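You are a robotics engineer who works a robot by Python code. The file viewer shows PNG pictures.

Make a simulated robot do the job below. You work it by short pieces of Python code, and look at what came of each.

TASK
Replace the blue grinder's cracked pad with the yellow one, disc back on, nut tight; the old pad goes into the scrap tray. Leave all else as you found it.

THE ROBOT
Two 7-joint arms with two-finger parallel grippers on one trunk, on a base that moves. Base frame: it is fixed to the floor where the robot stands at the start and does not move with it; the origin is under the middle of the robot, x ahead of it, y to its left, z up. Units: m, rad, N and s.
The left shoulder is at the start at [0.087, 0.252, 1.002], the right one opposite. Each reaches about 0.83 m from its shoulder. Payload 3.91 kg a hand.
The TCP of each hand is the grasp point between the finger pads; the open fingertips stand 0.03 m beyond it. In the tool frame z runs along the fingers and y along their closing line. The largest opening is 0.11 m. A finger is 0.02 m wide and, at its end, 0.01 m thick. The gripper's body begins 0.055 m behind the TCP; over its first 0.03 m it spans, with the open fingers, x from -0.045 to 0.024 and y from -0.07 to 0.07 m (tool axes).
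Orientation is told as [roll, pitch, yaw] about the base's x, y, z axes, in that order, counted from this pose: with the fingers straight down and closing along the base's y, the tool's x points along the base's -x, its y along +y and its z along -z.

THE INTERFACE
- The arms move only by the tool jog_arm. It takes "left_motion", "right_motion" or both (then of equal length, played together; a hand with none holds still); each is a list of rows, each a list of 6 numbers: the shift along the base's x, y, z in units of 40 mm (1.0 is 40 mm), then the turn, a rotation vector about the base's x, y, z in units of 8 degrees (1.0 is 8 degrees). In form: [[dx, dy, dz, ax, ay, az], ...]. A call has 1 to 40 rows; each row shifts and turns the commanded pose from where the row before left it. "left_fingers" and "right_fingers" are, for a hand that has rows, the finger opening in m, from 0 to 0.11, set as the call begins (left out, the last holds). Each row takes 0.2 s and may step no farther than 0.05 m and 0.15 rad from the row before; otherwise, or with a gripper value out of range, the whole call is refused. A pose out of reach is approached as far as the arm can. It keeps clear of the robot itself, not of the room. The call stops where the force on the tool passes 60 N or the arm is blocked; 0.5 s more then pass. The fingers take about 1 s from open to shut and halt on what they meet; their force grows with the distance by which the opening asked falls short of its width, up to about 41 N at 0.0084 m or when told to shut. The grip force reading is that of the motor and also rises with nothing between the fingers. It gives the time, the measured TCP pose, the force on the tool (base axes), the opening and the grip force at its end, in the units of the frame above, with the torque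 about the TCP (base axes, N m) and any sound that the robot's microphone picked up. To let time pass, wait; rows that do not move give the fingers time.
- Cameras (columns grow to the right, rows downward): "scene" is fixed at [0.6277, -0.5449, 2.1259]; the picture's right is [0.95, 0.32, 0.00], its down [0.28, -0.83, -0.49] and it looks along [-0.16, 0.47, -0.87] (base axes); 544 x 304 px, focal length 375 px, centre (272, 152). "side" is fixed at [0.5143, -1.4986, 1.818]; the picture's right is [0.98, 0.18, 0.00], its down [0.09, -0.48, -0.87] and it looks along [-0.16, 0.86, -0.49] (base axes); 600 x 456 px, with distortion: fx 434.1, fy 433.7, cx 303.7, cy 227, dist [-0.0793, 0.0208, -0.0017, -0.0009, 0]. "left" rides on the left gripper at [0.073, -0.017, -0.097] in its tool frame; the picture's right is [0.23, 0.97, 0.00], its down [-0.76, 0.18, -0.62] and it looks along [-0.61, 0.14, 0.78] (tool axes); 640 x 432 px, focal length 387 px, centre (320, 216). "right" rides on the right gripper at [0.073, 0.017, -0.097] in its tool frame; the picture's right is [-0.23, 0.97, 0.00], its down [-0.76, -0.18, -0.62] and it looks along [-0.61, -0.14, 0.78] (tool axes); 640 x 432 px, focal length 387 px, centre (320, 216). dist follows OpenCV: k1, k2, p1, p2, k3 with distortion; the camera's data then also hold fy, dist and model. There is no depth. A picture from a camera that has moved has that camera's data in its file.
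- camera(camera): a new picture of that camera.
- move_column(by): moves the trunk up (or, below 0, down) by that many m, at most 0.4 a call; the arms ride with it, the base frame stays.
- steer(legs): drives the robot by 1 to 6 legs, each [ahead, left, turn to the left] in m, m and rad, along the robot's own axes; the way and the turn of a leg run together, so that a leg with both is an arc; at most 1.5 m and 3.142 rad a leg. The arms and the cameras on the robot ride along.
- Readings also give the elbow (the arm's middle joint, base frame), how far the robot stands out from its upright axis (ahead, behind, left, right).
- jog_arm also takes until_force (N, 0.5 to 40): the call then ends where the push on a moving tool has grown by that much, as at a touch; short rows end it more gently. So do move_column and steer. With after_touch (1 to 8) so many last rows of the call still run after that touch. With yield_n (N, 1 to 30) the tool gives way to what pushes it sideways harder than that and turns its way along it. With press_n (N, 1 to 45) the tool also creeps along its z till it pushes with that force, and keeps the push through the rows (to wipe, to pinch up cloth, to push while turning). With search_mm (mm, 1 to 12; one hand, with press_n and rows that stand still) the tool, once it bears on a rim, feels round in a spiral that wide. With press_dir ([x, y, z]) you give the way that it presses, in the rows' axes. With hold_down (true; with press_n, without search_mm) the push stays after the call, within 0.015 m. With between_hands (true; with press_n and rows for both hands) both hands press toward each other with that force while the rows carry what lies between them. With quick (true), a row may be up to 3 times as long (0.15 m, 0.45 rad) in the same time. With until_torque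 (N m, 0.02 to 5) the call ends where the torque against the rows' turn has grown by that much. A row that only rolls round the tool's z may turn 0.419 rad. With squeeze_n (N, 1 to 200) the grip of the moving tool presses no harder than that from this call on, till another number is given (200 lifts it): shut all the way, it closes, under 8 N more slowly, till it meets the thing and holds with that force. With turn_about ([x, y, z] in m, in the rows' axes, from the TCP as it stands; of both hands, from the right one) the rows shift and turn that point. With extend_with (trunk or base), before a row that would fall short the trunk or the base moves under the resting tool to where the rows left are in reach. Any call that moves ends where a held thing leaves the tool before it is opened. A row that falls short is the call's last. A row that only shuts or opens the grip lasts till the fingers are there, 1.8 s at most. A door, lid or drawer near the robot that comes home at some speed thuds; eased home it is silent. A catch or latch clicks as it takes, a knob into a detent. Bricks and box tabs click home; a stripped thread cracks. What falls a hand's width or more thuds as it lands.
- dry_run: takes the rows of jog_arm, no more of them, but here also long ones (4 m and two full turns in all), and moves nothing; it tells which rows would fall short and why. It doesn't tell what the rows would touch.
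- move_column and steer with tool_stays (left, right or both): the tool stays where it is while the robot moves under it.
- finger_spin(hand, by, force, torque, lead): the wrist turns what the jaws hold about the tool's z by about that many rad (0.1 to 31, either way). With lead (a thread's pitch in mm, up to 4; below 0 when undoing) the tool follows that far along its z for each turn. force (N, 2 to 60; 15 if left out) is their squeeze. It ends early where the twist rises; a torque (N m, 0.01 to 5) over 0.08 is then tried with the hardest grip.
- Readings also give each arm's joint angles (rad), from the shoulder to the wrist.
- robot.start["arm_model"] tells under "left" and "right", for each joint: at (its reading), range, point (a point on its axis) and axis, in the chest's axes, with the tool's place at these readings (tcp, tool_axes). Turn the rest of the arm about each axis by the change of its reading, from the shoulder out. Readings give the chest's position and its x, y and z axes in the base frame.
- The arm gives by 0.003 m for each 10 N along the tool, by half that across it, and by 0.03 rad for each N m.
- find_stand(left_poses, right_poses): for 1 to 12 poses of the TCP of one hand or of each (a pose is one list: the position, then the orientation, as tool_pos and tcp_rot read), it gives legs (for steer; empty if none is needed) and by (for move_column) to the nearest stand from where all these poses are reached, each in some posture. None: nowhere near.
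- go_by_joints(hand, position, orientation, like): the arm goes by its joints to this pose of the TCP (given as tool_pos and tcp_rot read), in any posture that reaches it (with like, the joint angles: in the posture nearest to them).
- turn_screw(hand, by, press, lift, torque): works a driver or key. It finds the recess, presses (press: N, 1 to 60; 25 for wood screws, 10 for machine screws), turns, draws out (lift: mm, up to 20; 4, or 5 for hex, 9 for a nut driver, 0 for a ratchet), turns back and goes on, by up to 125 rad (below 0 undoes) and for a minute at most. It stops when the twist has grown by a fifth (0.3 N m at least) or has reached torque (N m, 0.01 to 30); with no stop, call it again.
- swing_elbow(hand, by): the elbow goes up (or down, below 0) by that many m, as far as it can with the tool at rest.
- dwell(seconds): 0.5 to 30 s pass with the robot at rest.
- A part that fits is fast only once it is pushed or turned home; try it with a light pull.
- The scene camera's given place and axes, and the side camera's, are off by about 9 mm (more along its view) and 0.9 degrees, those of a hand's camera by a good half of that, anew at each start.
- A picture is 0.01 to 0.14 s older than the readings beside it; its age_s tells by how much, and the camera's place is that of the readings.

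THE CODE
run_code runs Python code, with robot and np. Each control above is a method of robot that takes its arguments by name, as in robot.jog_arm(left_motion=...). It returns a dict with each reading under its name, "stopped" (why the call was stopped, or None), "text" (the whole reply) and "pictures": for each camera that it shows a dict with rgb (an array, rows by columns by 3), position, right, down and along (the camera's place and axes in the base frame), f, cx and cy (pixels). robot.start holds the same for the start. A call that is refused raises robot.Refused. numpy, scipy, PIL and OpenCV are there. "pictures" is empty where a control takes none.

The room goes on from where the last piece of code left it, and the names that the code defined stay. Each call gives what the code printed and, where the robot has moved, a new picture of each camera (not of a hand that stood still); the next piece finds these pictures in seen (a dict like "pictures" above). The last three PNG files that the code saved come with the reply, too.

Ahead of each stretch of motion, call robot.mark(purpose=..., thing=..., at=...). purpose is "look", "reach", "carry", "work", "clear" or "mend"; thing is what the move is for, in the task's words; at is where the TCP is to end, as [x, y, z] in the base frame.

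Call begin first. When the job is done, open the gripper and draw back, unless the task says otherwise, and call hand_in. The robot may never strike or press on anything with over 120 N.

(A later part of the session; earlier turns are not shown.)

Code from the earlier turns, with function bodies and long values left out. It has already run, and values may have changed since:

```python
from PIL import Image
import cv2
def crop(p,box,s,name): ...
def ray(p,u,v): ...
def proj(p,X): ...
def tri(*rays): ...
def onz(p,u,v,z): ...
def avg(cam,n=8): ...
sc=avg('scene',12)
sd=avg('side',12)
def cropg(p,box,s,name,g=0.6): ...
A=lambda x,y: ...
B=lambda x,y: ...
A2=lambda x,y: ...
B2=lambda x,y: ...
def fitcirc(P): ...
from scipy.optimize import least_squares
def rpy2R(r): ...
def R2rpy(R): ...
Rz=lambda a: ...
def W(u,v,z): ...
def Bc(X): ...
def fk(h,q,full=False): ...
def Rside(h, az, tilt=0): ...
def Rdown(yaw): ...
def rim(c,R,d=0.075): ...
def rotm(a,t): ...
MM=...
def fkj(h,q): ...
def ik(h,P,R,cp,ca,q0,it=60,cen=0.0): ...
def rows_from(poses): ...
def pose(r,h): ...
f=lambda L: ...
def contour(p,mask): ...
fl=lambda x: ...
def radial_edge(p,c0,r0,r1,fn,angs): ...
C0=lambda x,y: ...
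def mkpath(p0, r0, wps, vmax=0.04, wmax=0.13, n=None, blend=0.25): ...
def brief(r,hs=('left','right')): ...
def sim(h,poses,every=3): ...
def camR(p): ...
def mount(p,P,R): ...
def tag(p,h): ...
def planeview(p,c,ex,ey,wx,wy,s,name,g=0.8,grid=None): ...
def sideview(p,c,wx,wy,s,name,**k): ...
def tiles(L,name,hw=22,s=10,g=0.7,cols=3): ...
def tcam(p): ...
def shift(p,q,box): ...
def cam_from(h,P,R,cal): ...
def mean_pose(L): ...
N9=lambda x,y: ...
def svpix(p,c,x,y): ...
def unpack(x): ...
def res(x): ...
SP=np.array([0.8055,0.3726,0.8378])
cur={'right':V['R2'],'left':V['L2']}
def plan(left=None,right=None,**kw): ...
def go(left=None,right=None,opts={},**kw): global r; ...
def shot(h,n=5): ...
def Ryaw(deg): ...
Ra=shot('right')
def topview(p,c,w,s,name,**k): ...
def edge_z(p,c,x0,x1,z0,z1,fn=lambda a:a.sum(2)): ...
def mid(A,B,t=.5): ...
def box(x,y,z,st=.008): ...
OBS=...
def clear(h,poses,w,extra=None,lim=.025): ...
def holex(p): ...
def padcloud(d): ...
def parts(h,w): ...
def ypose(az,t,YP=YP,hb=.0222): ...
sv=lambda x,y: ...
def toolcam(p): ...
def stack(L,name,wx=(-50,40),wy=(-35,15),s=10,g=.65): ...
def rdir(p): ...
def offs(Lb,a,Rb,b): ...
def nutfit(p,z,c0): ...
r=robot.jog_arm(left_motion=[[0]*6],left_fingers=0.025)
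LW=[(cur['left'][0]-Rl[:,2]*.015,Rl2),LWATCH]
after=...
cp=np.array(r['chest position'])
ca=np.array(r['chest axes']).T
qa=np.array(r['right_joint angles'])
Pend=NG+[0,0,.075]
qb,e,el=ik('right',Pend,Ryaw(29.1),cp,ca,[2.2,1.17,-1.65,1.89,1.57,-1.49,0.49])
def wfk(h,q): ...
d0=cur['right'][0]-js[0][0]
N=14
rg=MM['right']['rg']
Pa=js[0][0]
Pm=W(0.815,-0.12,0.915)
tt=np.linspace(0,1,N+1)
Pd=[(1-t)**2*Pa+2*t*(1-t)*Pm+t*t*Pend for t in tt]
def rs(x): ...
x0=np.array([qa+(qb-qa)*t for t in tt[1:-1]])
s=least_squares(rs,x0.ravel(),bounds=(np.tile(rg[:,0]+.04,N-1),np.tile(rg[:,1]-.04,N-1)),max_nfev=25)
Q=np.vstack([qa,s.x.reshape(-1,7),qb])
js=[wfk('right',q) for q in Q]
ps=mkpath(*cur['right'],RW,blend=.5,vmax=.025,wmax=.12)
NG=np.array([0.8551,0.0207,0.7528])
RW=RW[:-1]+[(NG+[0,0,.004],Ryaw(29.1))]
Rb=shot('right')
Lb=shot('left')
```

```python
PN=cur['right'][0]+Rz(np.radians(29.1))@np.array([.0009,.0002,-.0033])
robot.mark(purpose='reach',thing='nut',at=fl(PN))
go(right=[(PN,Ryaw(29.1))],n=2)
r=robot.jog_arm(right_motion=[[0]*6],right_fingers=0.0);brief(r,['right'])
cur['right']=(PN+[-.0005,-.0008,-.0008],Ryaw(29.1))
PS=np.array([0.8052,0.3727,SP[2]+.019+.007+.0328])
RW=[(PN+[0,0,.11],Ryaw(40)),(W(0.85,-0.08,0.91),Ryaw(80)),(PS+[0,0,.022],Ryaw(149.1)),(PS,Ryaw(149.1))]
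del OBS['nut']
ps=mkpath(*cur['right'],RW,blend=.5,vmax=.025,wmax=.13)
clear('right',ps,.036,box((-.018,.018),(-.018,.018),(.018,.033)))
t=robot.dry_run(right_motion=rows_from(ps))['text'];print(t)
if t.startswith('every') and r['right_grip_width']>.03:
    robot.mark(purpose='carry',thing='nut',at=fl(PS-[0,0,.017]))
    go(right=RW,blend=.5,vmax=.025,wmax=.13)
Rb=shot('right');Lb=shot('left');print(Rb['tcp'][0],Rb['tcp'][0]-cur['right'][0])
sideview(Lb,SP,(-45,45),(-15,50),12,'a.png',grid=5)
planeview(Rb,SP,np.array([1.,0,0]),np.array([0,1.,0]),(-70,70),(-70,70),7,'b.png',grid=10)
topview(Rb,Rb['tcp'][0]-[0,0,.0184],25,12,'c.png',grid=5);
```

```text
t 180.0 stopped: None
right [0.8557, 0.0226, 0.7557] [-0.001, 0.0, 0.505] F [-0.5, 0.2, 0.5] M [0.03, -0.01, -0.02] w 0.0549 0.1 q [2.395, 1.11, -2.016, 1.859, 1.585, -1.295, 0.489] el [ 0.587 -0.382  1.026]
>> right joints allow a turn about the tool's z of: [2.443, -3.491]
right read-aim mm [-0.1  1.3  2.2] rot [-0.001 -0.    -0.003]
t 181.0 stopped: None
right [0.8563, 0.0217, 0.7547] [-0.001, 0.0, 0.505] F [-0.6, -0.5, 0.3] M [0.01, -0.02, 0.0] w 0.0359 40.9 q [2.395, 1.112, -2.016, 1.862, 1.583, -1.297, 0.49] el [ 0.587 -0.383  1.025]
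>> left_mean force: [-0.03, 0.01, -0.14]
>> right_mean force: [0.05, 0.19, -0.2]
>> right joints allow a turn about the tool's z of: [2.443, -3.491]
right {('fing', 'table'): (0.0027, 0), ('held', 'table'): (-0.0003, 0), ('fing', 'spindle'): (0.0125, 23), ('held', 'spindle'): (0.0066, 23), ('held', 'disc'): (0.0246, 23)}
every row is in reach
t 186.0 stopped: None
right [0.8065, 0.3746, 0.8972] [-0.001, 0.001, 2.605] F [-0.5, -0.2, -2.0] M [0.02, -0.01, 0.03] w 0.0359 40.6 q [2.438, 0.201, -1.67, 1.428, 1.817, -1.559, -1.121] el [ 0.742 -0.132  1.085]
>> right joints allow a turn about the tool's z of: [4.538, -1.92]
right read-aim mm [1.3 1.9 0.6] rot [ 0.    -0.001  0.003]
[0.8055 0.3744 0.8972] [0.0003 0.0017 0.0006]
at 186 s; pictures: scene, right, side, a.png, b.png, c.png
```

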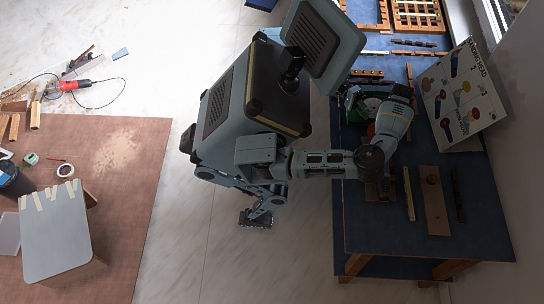

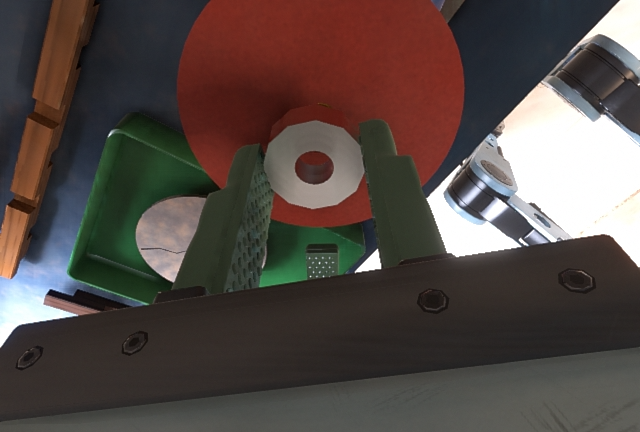

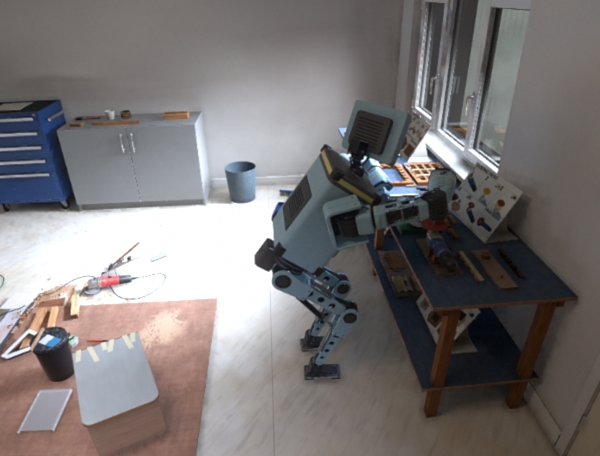

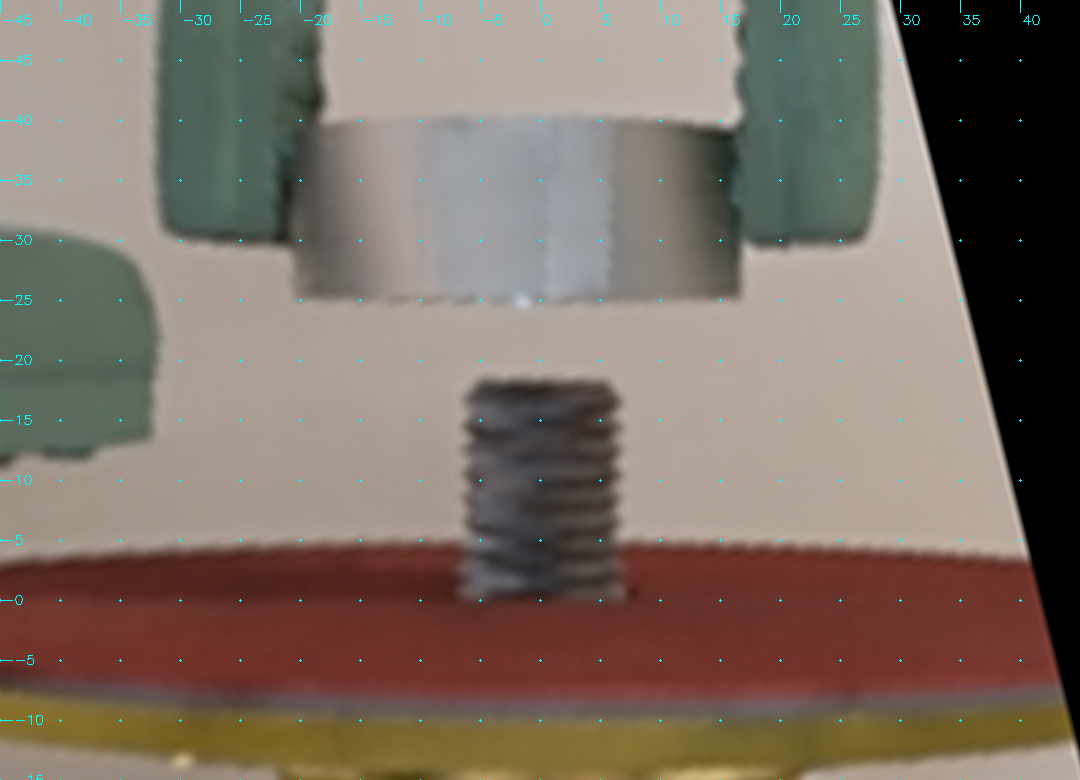

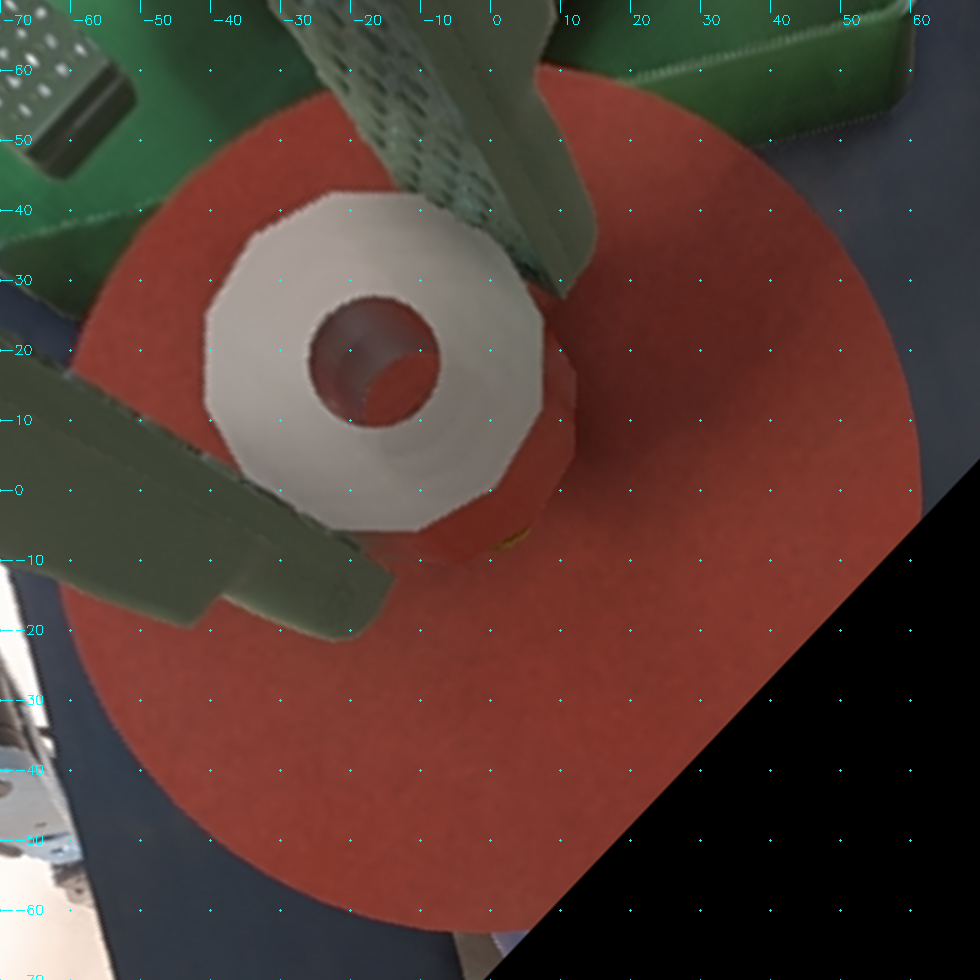

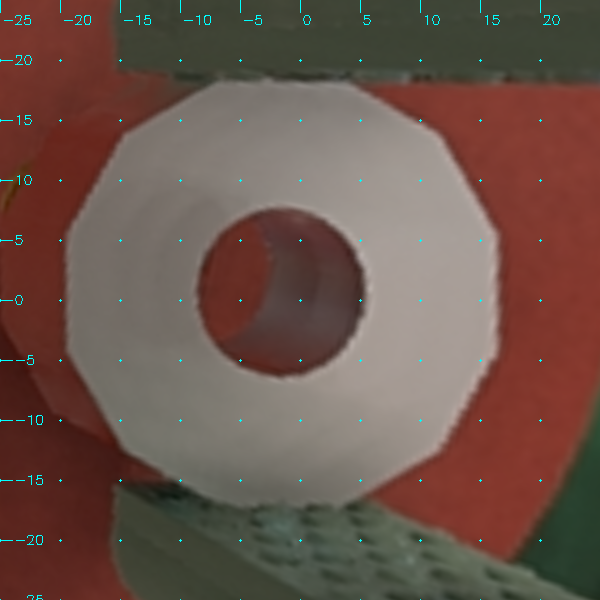

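```python
PS2=cur['right'][0]-[.0011,.0019,0]
robot.mark(purpose='carry',thing='nut',at=fl(PS2-[0,0,.016]))
go(right=[(PS2-[0,0,.002],Ryaw(149.1)),(PS2-[0,0,.019],Ryaw(149.1))],vmax=.0015,opts=dict(until_force=4))
Rb=shot('right');Lb=shot('left');print(Rb['tcp'][0])
sideview(Lb,SP,(-45,45),(-15,50),12,'a.png',grid=5);
```

```text
t 189.8 stopped: stopped in row 16 (right hand): the force on the tool changed by as much as was asked; the commanded pose now lies on the row's line, as far along as the tool got
right [0.8052, 0.3729, 0.8815] [-0.003, 0.001, 2.603] F [2.7, 0.8, 0.6] M [0.04, 0.02, 0.06] w 0.0359 41.0 q [2.41, 0.209, -1.677, 1.452, 1.789, -1.536, -1.107] el [ 0.742 -0.137  1.074]
>> right joints allow a turn about the tool's z of: [4.538, -1.92]
>> stopped in row 16 (right hand): the force on the tool changed by as much as was asked; the commanded pose now lies on the row's line, as far along as the tool got
right read-aim mm [1.1 2.1 3.9] rot [ 0.002 -0.002  0.001]
[0.8057 0.3731 0.8815]
at 190 s; pictures: scene, right, side, a.png
```

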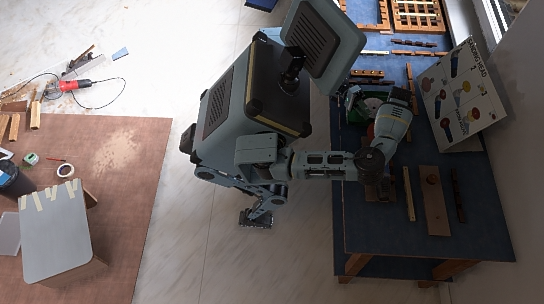

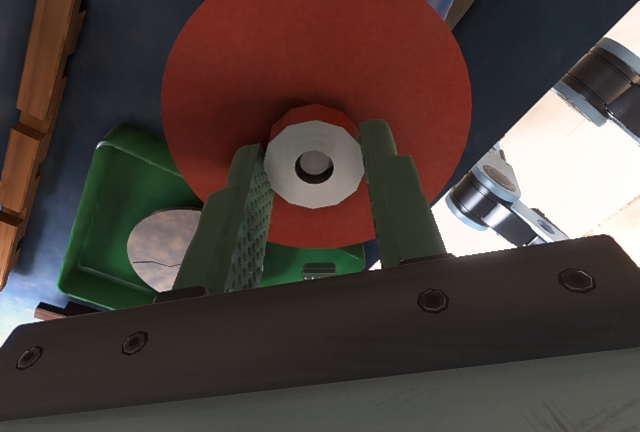

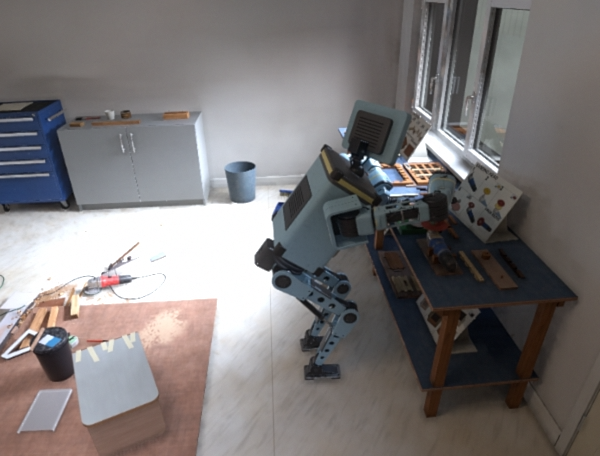

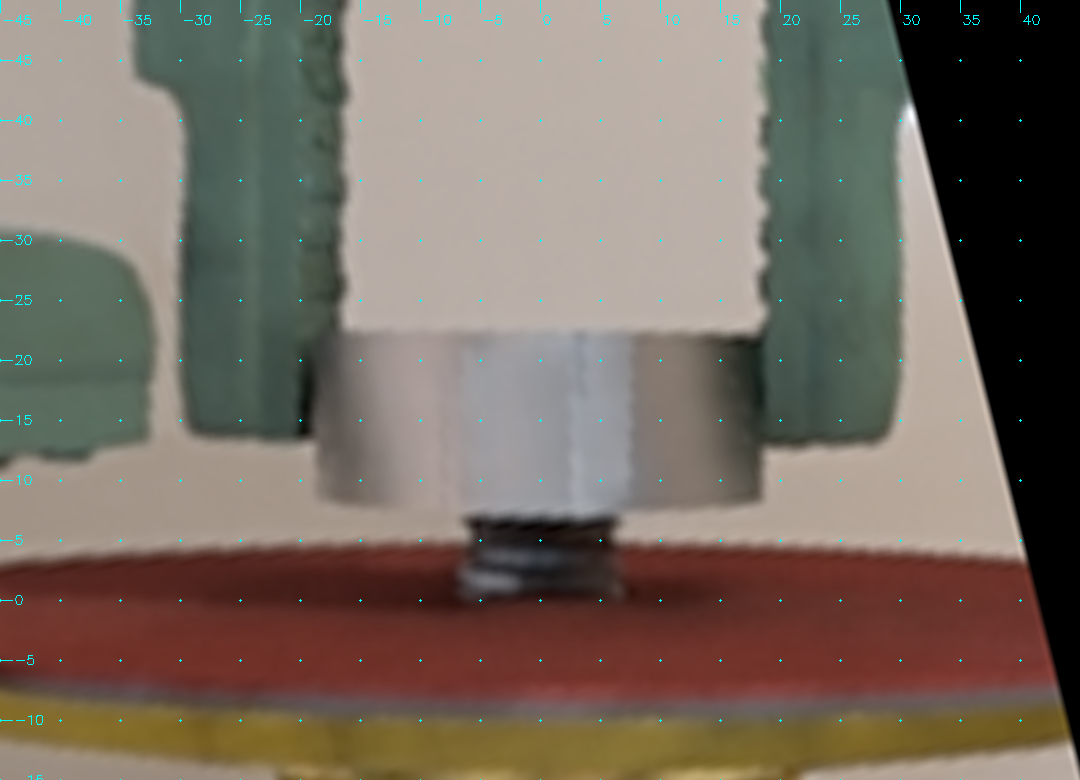

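```python
robot.mark(purpose='work',thing='nut',at=fl(pose(r,'right')[0]-[0,0,.009]))
r=robot.finger_spin(hand='right',by=31,force=20,torque=1.0,lead=2.0);brief(r,['right'])
cur['right']=pose(r,'right')
Rb=shot('right');Lb=shot('left');print(Rb['tcp'][0])
sideview(Lb,SP,(-70,50),(-35,40),10,'a.png',grid=5)
topview(Rb,np.r_[Rb['tcp'][0][:2],0.8523],35,12,'b.png',grid=5);
```

```text
t 246.4 stopped: None
right [0.8053, 0.3722, 0.8736] [0.003, 0.0, -1.521] F [0.4, 0.9, 0.3] M [0.02, -0.02, 0.0] w 0.0553 0.1 q [1.95, 0.117, -1.052, 1.452, 1.246, -2.012, 2.986] el [ 0.743 -0.109  0.938]
>> left_mean force: [0.07, -0.13, -0.06]
>> right_mean force: [0.25, -0.06, -0.26]
>> fingers rolled: 26.18
>> strokes: 9
[0.8054 0.3722 0.873 ]
at 246 s; pictures: scene, right, side, a.png, b.png
```

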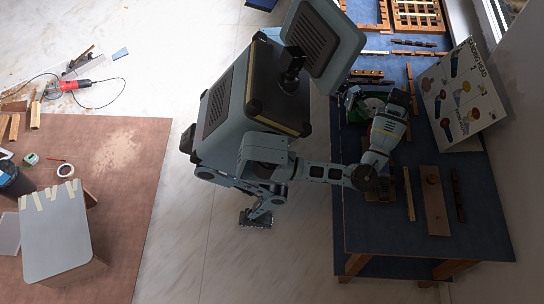

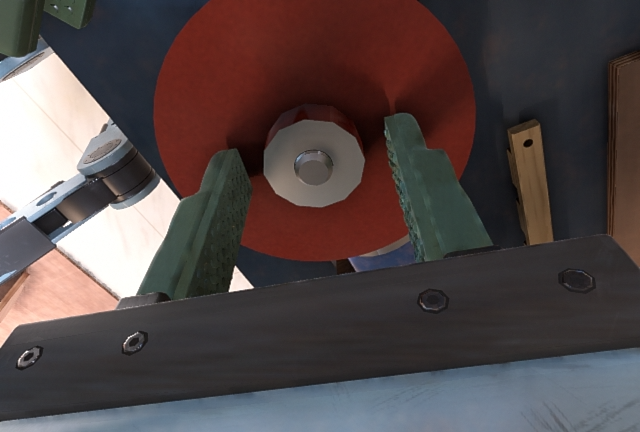

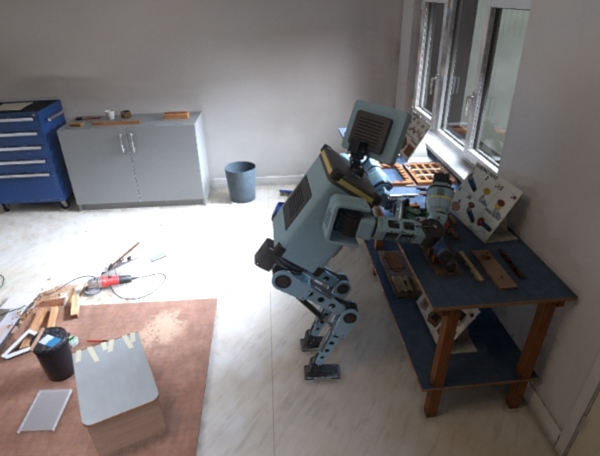

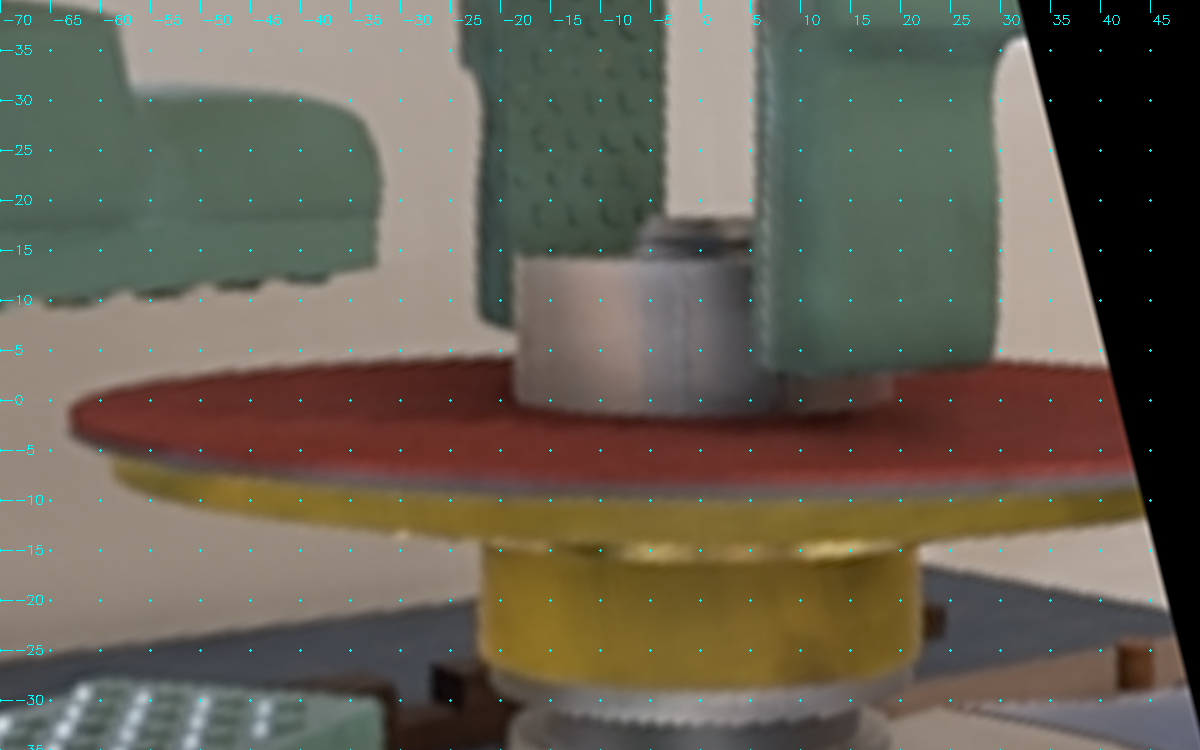

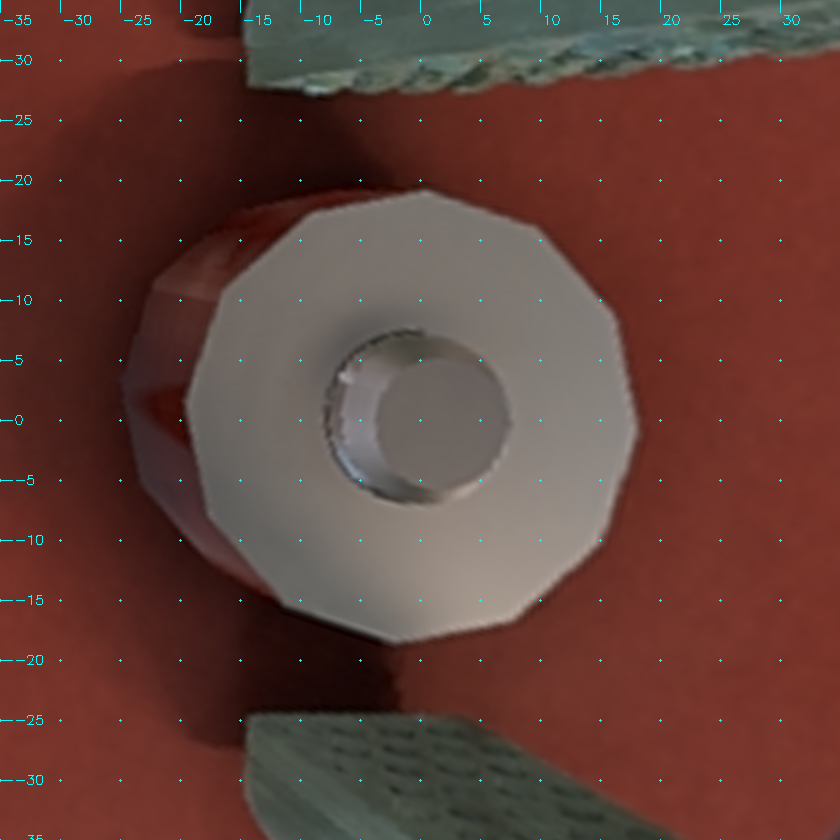

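```python
Pz=cur['right'][0]
robot.mark(purpose='work',thing='nut',at=fl(Pz-[0,0,.002]))
go(right=[(Pz-[0,0,.0006],Ryaw(-20)),(Pz-[0,0,.0012],Ryaw(44.9))],wmax=.145)
Rb=shot('right');topview(Rb,np.r_[Rb['tcp'][0][:2],0.8523],35,9,'c.png',grid=5)
r=robot.finger_spin(hand='right',by=6,force=30,torque=1.0,lead=2.0);brief(r,['right'])
cur['right']=pose(r,'right')
Rb=shot('right');Lb=shot('left');print(Rb['tcp'][0])
sideview(Lb,SP,(-70,50),(-35,40),10,'a.png',grid=5)
topview(Rb,np.r_[Rb['tcp'][0][:2],0.8523],35,9,'b.png',grid=5);
```

```text
t 250.3 stopped: None
right [0.804, 0.3735, 0.871] [0.004, 0.001, 0.783] F [0.4, 0.2, -0.3] M [-0.01, 0.0, -0.02] w 0.0553 0.0 q [2.166, 0.202, -1.37, 1.454, 1.527, -1.761, 0.731] el [ 0.749 -0.136  1.004]
>> right joints allow a turn about the tool's z of: [2.269, -3.665]
right read-aim mm [-1.3  1.3 -1.4] rot [ 0.002  0.004 -0.001]
t 271.2 stopped: None
right [0.8056, 0.373, 0.8713] [0.002, 0.0, -1.019] F [0.6, 0.8, -0.4] M [0.02, 0.0, 0.02] w 0.0553 0.0 q [1.948, 0.119, -1.056, 1.456, 1.246, -2.007, 2.487] el [ 0.745 -0.112  0.94 ]
>> left_mean force: [-0.26, -0.13, 0.42]
>> right_mean force: [0.84, 0.82, -0.25]
>> fingers rolled: 6.004
>> strokes: 5
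[0.8053 0.373  0.8709]
at 271 s; pictures: scene, right, side, c.png, a.png, b.png
```

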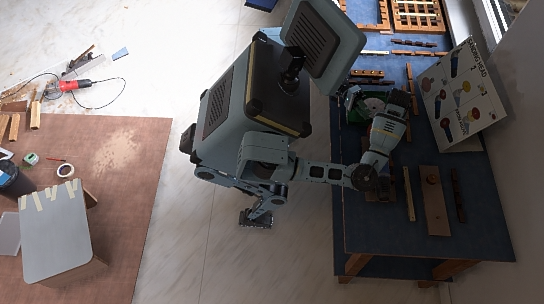

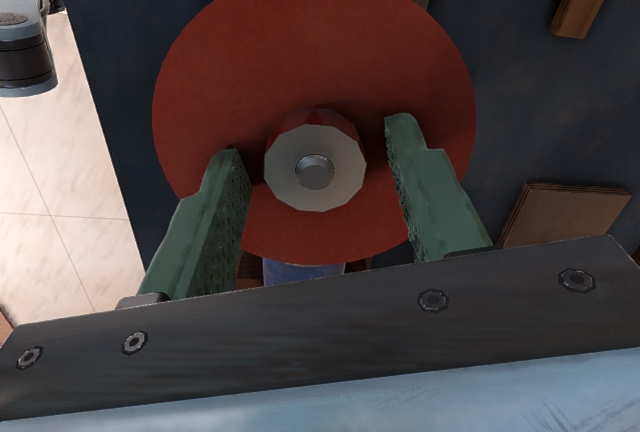

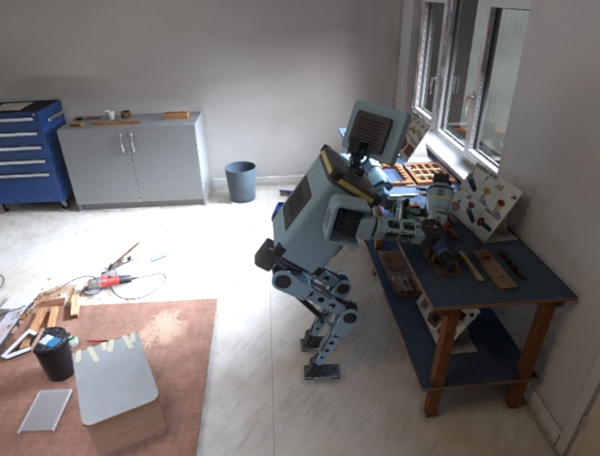

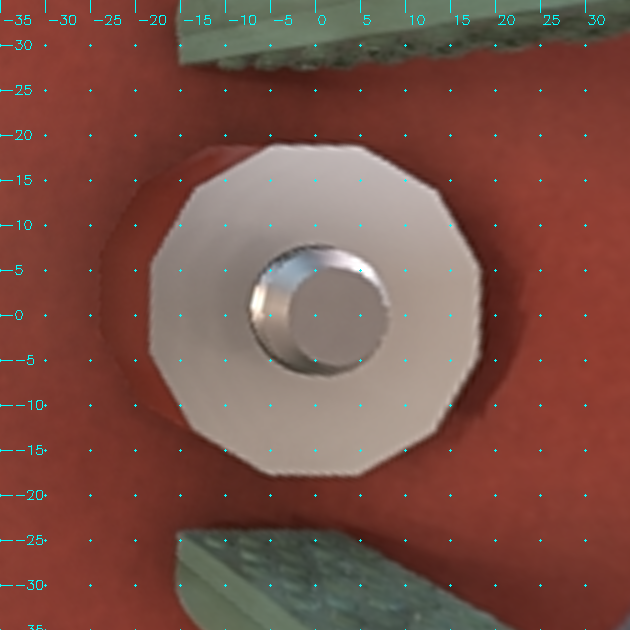

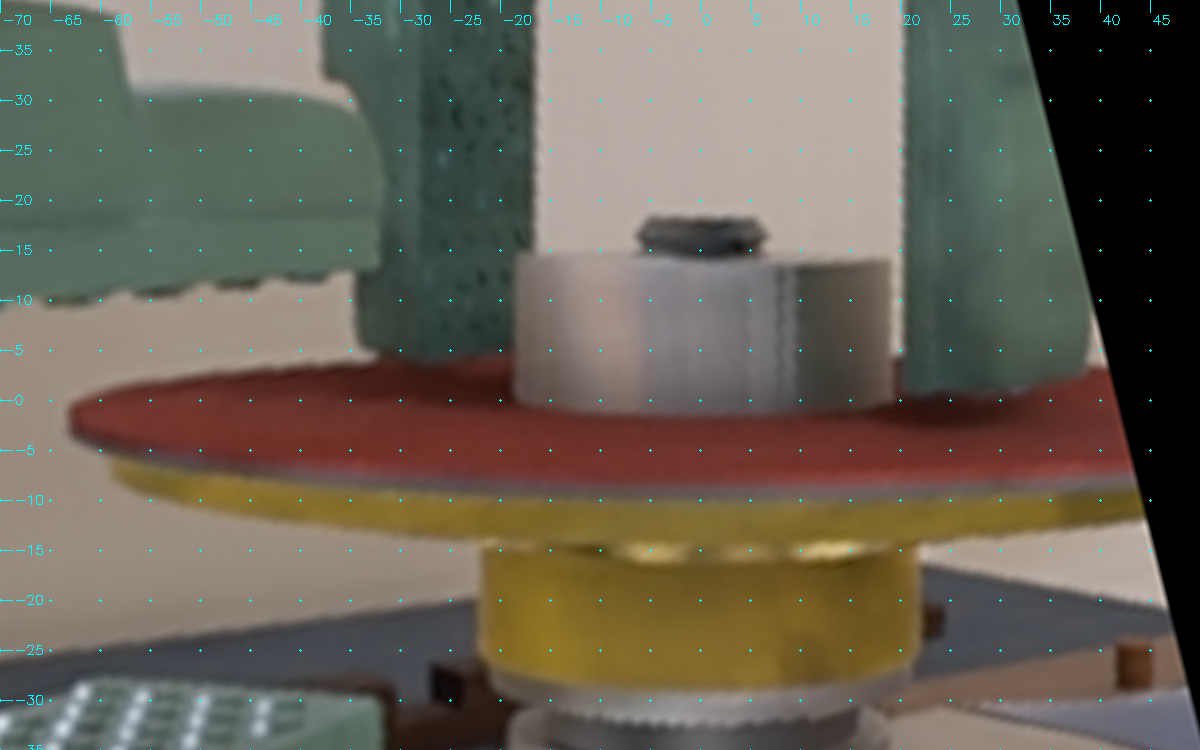

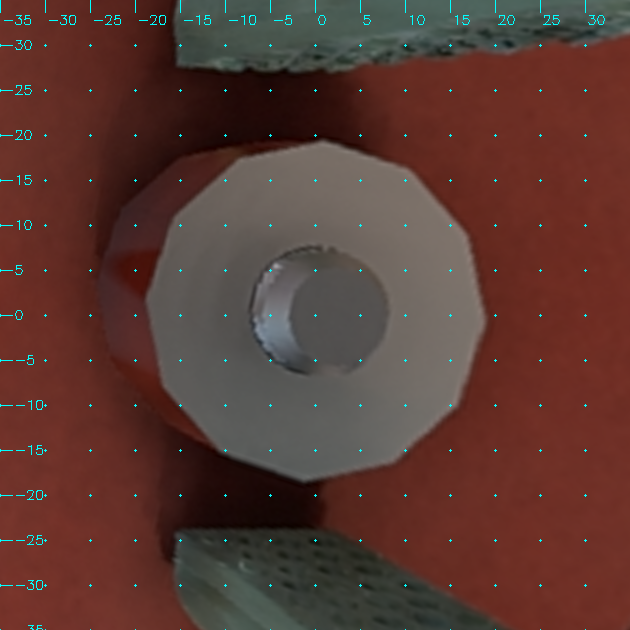

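```python
def nutang(p):
    c=np.r_[p['tcp'][0][:2],0.8523];a=planeview(p,c,np.array([1.,0,0]),np.array([0,1.,0]),(-25,25),(-25,25),16,None)
    m=((a[...,0]-a[...,1])/a.sum(2).clip(1)<0.10)&(a[...,0]>=a[...,1]*0.95)
    m=cv2.morphologyEx(m.astype(np.uint8),cv2.MORPH_OPEN,np.ones((21,21),np.uint8))
    c_=contour(p,m)[0];c_=np.c_[c_[:,0],-c_[:,1]];ce,rad=fitcirc(c_);d=c_-ce;t=np.arctan2(d[:,1],d[:,0]);rr=np.linalg.norm(d,axis=1)
    return round((np.degrees(np.angle(((rr-rad)*np.exp(12j*t)).sum()))/12+15)%30,1),round(rad/16,1)
print('flats now',nutang(Rb),'at start',nutang(Ra))
print('spindle top',edge_z(Lb,SP,-3,3,17.5,22),'nut top',edge_z(Lb,SP,9,16,12,17))
fa=nutang(Rb)[0];fa=fa if abs(fa-13.8)<3 else 13.8
Pz=cur['right'][0]
robot.mark(purpose='work',thing='nut',at=fl(Pz))
go(right=[(Pz,Ryaw(fa-60))],opts=dict(right_fingers=0.044,squeeze_n=200))
r=robot.jog_arm(right_motion=[[0]*6],right_fingers=0.0);brief(r,['right'])
go(right=[(Pz,Ryaw(fa-60-8))],wmax=.015,opts=dict(until_torque=1.3))
Rb=shot('right');Lb=shot('left')
topview(Rb,np.r_[Rb['tcp'][0][:2],0.8523],35,9,'b.png',grid=5);print(nutang(Rb))
```

```text
flats now (np.float64(13.1), np.float64(18.4)) at start (np.float64(29.6), np.float64(18.5))
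spindle top 18.25 nut top 13.75
t 272.2 stopped: None
right [0.8041, 0.3716, 0.8718] [0.001, -0.003, -0.82] F [-0.1, 0.5, -0.2] M [-0.03, 0.0, 0.0] w 0.0443 0.1 q [2.028, 0.161, -1.178, 1.457, 1.358, -1.911, 2.316] el [ 0.747 -0.122  0.963]
>> right joints allow a turn about the tool's z of: [0.698, -5.236]
right read-aim mm [-1.5 -1.4  0.5] rot [-0.002 -0.003 -0.001]
t 273.2 stopped: None
right [0.8044, 0.3718, 0.8719] [0.0, 0.002, -0.819] F [-0.3, -1.8, 1.0] M [0.21, -0.07, 0.03] w 0.036 40.3 q [2.026, 0.161, -1.175, 1.454, 1.358, -1.911, 2.314] el [ 0.75  -0.12   0.966]
>> left_mean force: [0.08, -0.15, 0.36]
>> right_mean force: [0.01, -0.51, 0.12]
>> right joints allow a turn about the tool's z of: [0.698, -5.236]
t 276.5 stopped: None
right [0.8054, 0.3725, 0.8709] [0.001, 0.001, -0.941] F [2.2, 1.7, -0.3] M [0.02, 0.03, 0.62] w 0.0366 41.0 q [2.145, 0.195, -1.34, 1.457, 1.499, -1.784, 2.457] el [ 0.751 -0.135  0.998]
>> right joints allow a turn about the tool's z of: [0.524, -5.411]
right read-aim mm [-0.2 -0.5 -0.4] rot [ 0.001 -0.     0.017]
(np.float64(13.9), np.float64(18.5))
at 277 s; pictures: scene, right, side, b.png
```

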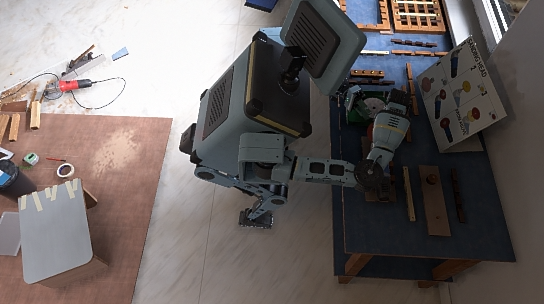

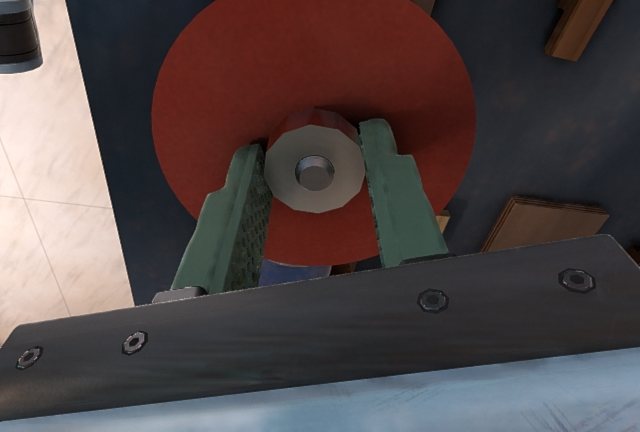

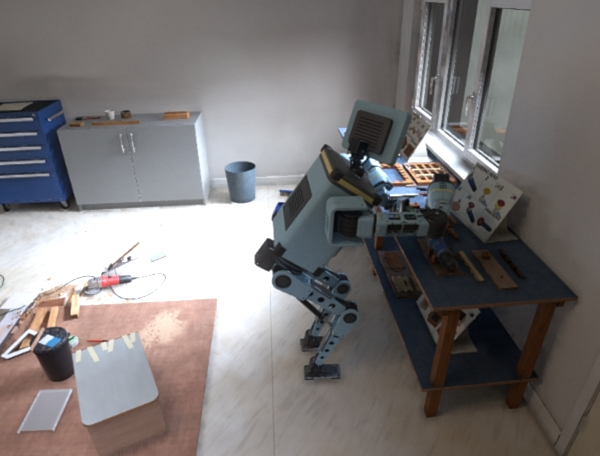

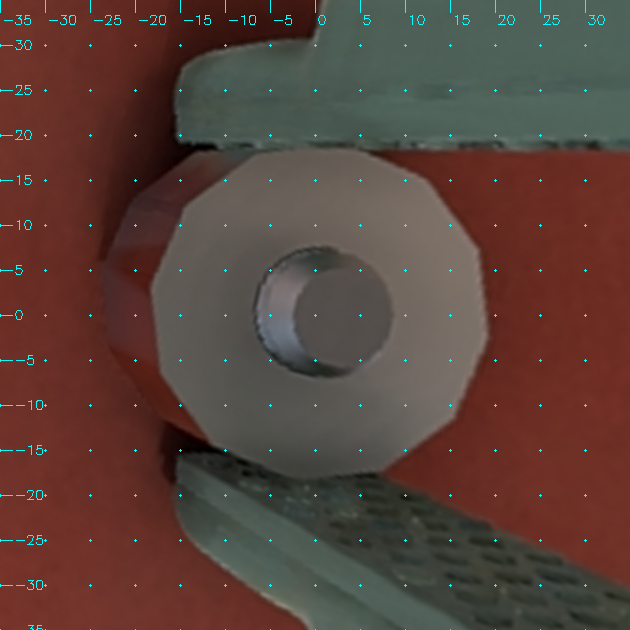

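```python
Pz,Rz_=cur['right']
RW=[(Pz+[0,0,.05],Rz_),(W(0.80,0.0,0.96),Ryaw(0))]
LW=[(W(0.775,0.37,0.93),Rside('left',-58,18))]
t=robot.dry_run(**plan(left=LW,right=RW,blend=.4,vmax=.025))['text'];print(t)
if t.startswith('every'):
    robot.mark(purpose='clear',thing='nut',at=fl(RW[-1][0]))
    r=robot.jog_arm(right_motion=[[0]*6],right_fingers=0.07);brief(r,['right'])
    Rb=shot('right');Lb=shot('left');print(nutang(Rb))
    sideview(Lb,SP,(-70,50),(-40,30),9,'c.png',grid=10)
    go(left=LW,right=RW,blend=.4,vmax=.025,opts=dict(left_fingers=0.05))
scE=avg('scene',10);sdE=avg('side',8)
def pair(a,b,bx,s,name):
    ims=[]
    for p in (a,b): cropg(p,bx,s,name);ims.append(np.array(Image.open(name)))
    Image.fromarray(np.hstack(ims)).save(name)
pair(sc,scE,(335,0,515,260),4,'a.png');pair(sd,sdE,(360,150,540,310),4,'b.png')
```

```text
every row is in reach
t 277.3 stopped: None
right [0.8034, 0.372, 0.8714] [0.003, 0.003, -0.958] F [-0.4, 0.0, -1.1] M [-0.03, -0.01, 0.02] w 0.0697 0.0 q [2.143, 0.197, -1.34, 1.461, 1.499, -1.784, 2.478] el [ 0.748 -0.133  0.996]
>> left_mean force: [0.12, -0.06, -0.03]
>> right_mean force: [0.83, 0.71, -0.04]
>> right joints allow a turn about the tool's z of: [0.524, -5.411]
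(np.float64(12.6), np.float64(18.4))
t 280.2 stopped: None
left [0.6467, 0.5657, 0.9299] [-1.264, 0.007, 0.831] F [0.2, -0.1, -0.6] M [0.0, -0.02, 0.0] w 0.05 0.0 q [-0.55, 1.602, 1.086, 2.416, 2.009, -0.278, 1.061] el [0.461 0.743 1.01 ]
right [0.7682, 0.2136, 0.9603] [-0.001, -0.003, 0.0] F [-0.3, -0.1, 0.0] M [-0.01, -0.04, 0.04] w 0.0697 0.1 q [2.414, 0.668, -1.401, 1.922, 1.847, -1.796, 1.569] el [ 0.691 -0.28   1.072]
>> left joints allow a turn about the tool's z of: [4.014, -1.92]
>> right joints allow a turn about the tool's z of: [1.396, -4.538]
left read-aim mm [-0.3  0.9 -0.1] rot [-0.01  -0.001  0.   ]
right read-aim mm [-2.3 -1.5  0.3] rot [-0.001 -0.003 -0.   ]
at 280 s; pictures: scene, right, left, side, c.png, a.png, b.png
```

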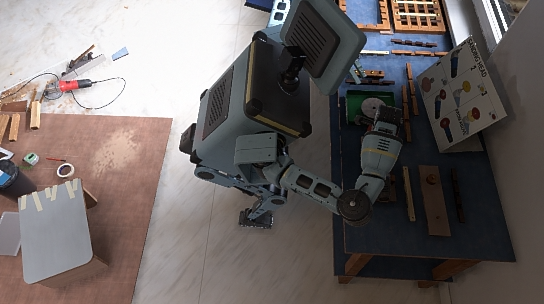

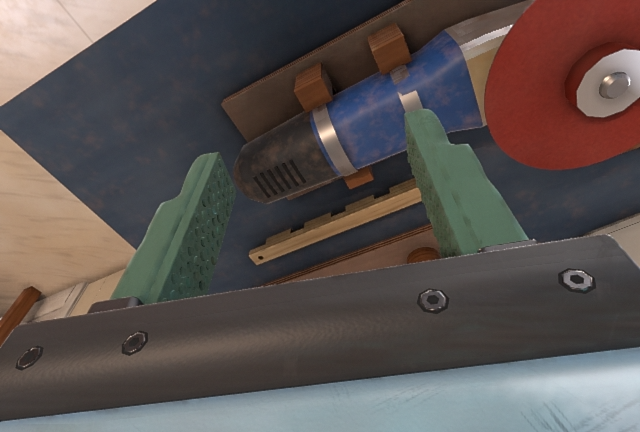

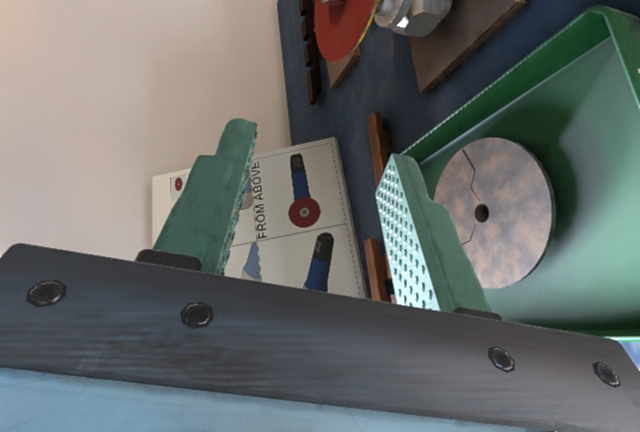

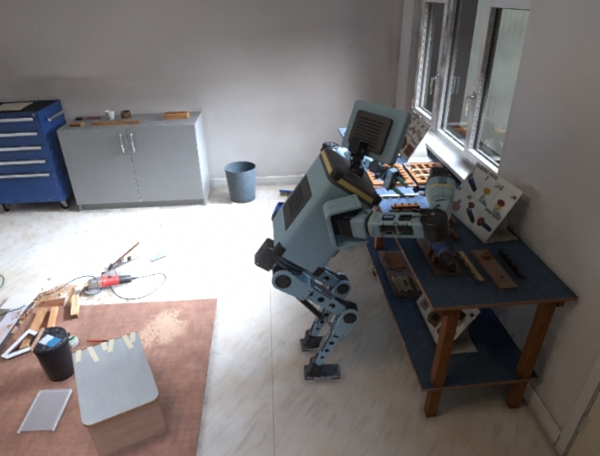

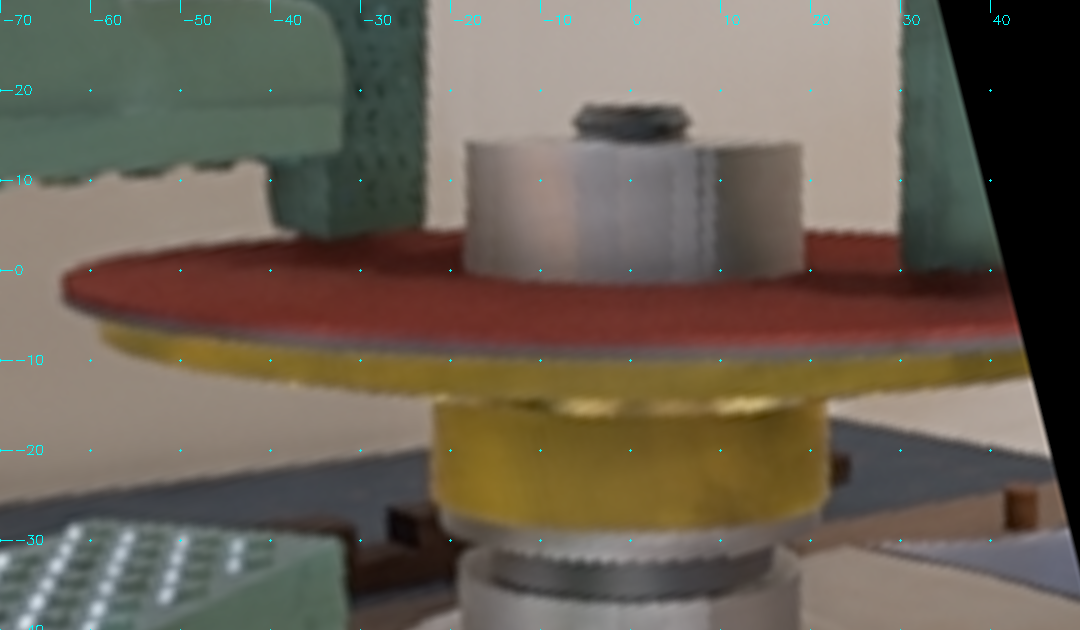

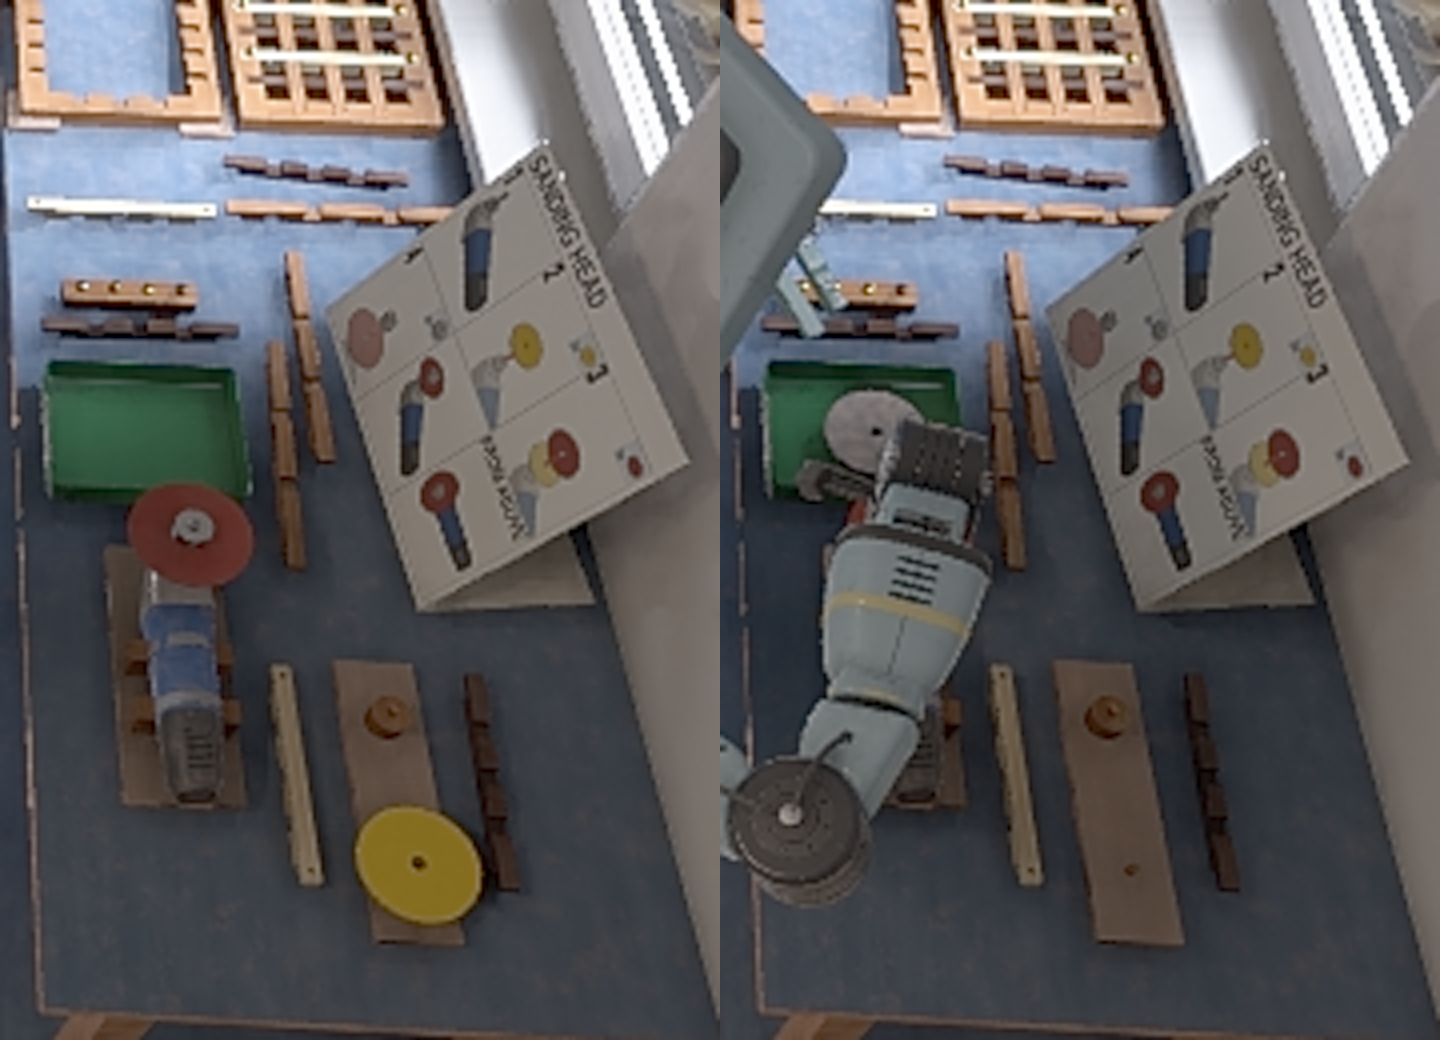

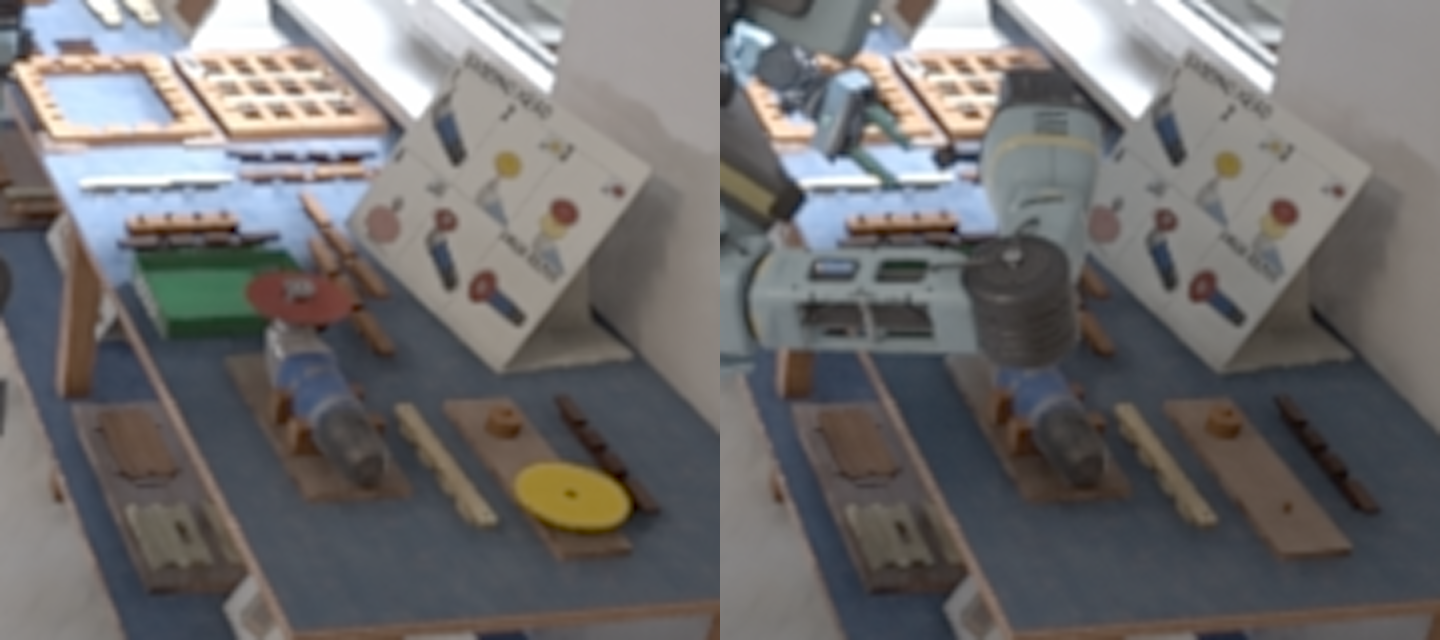

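Request:
hand_in()

```text
Handed in.
```

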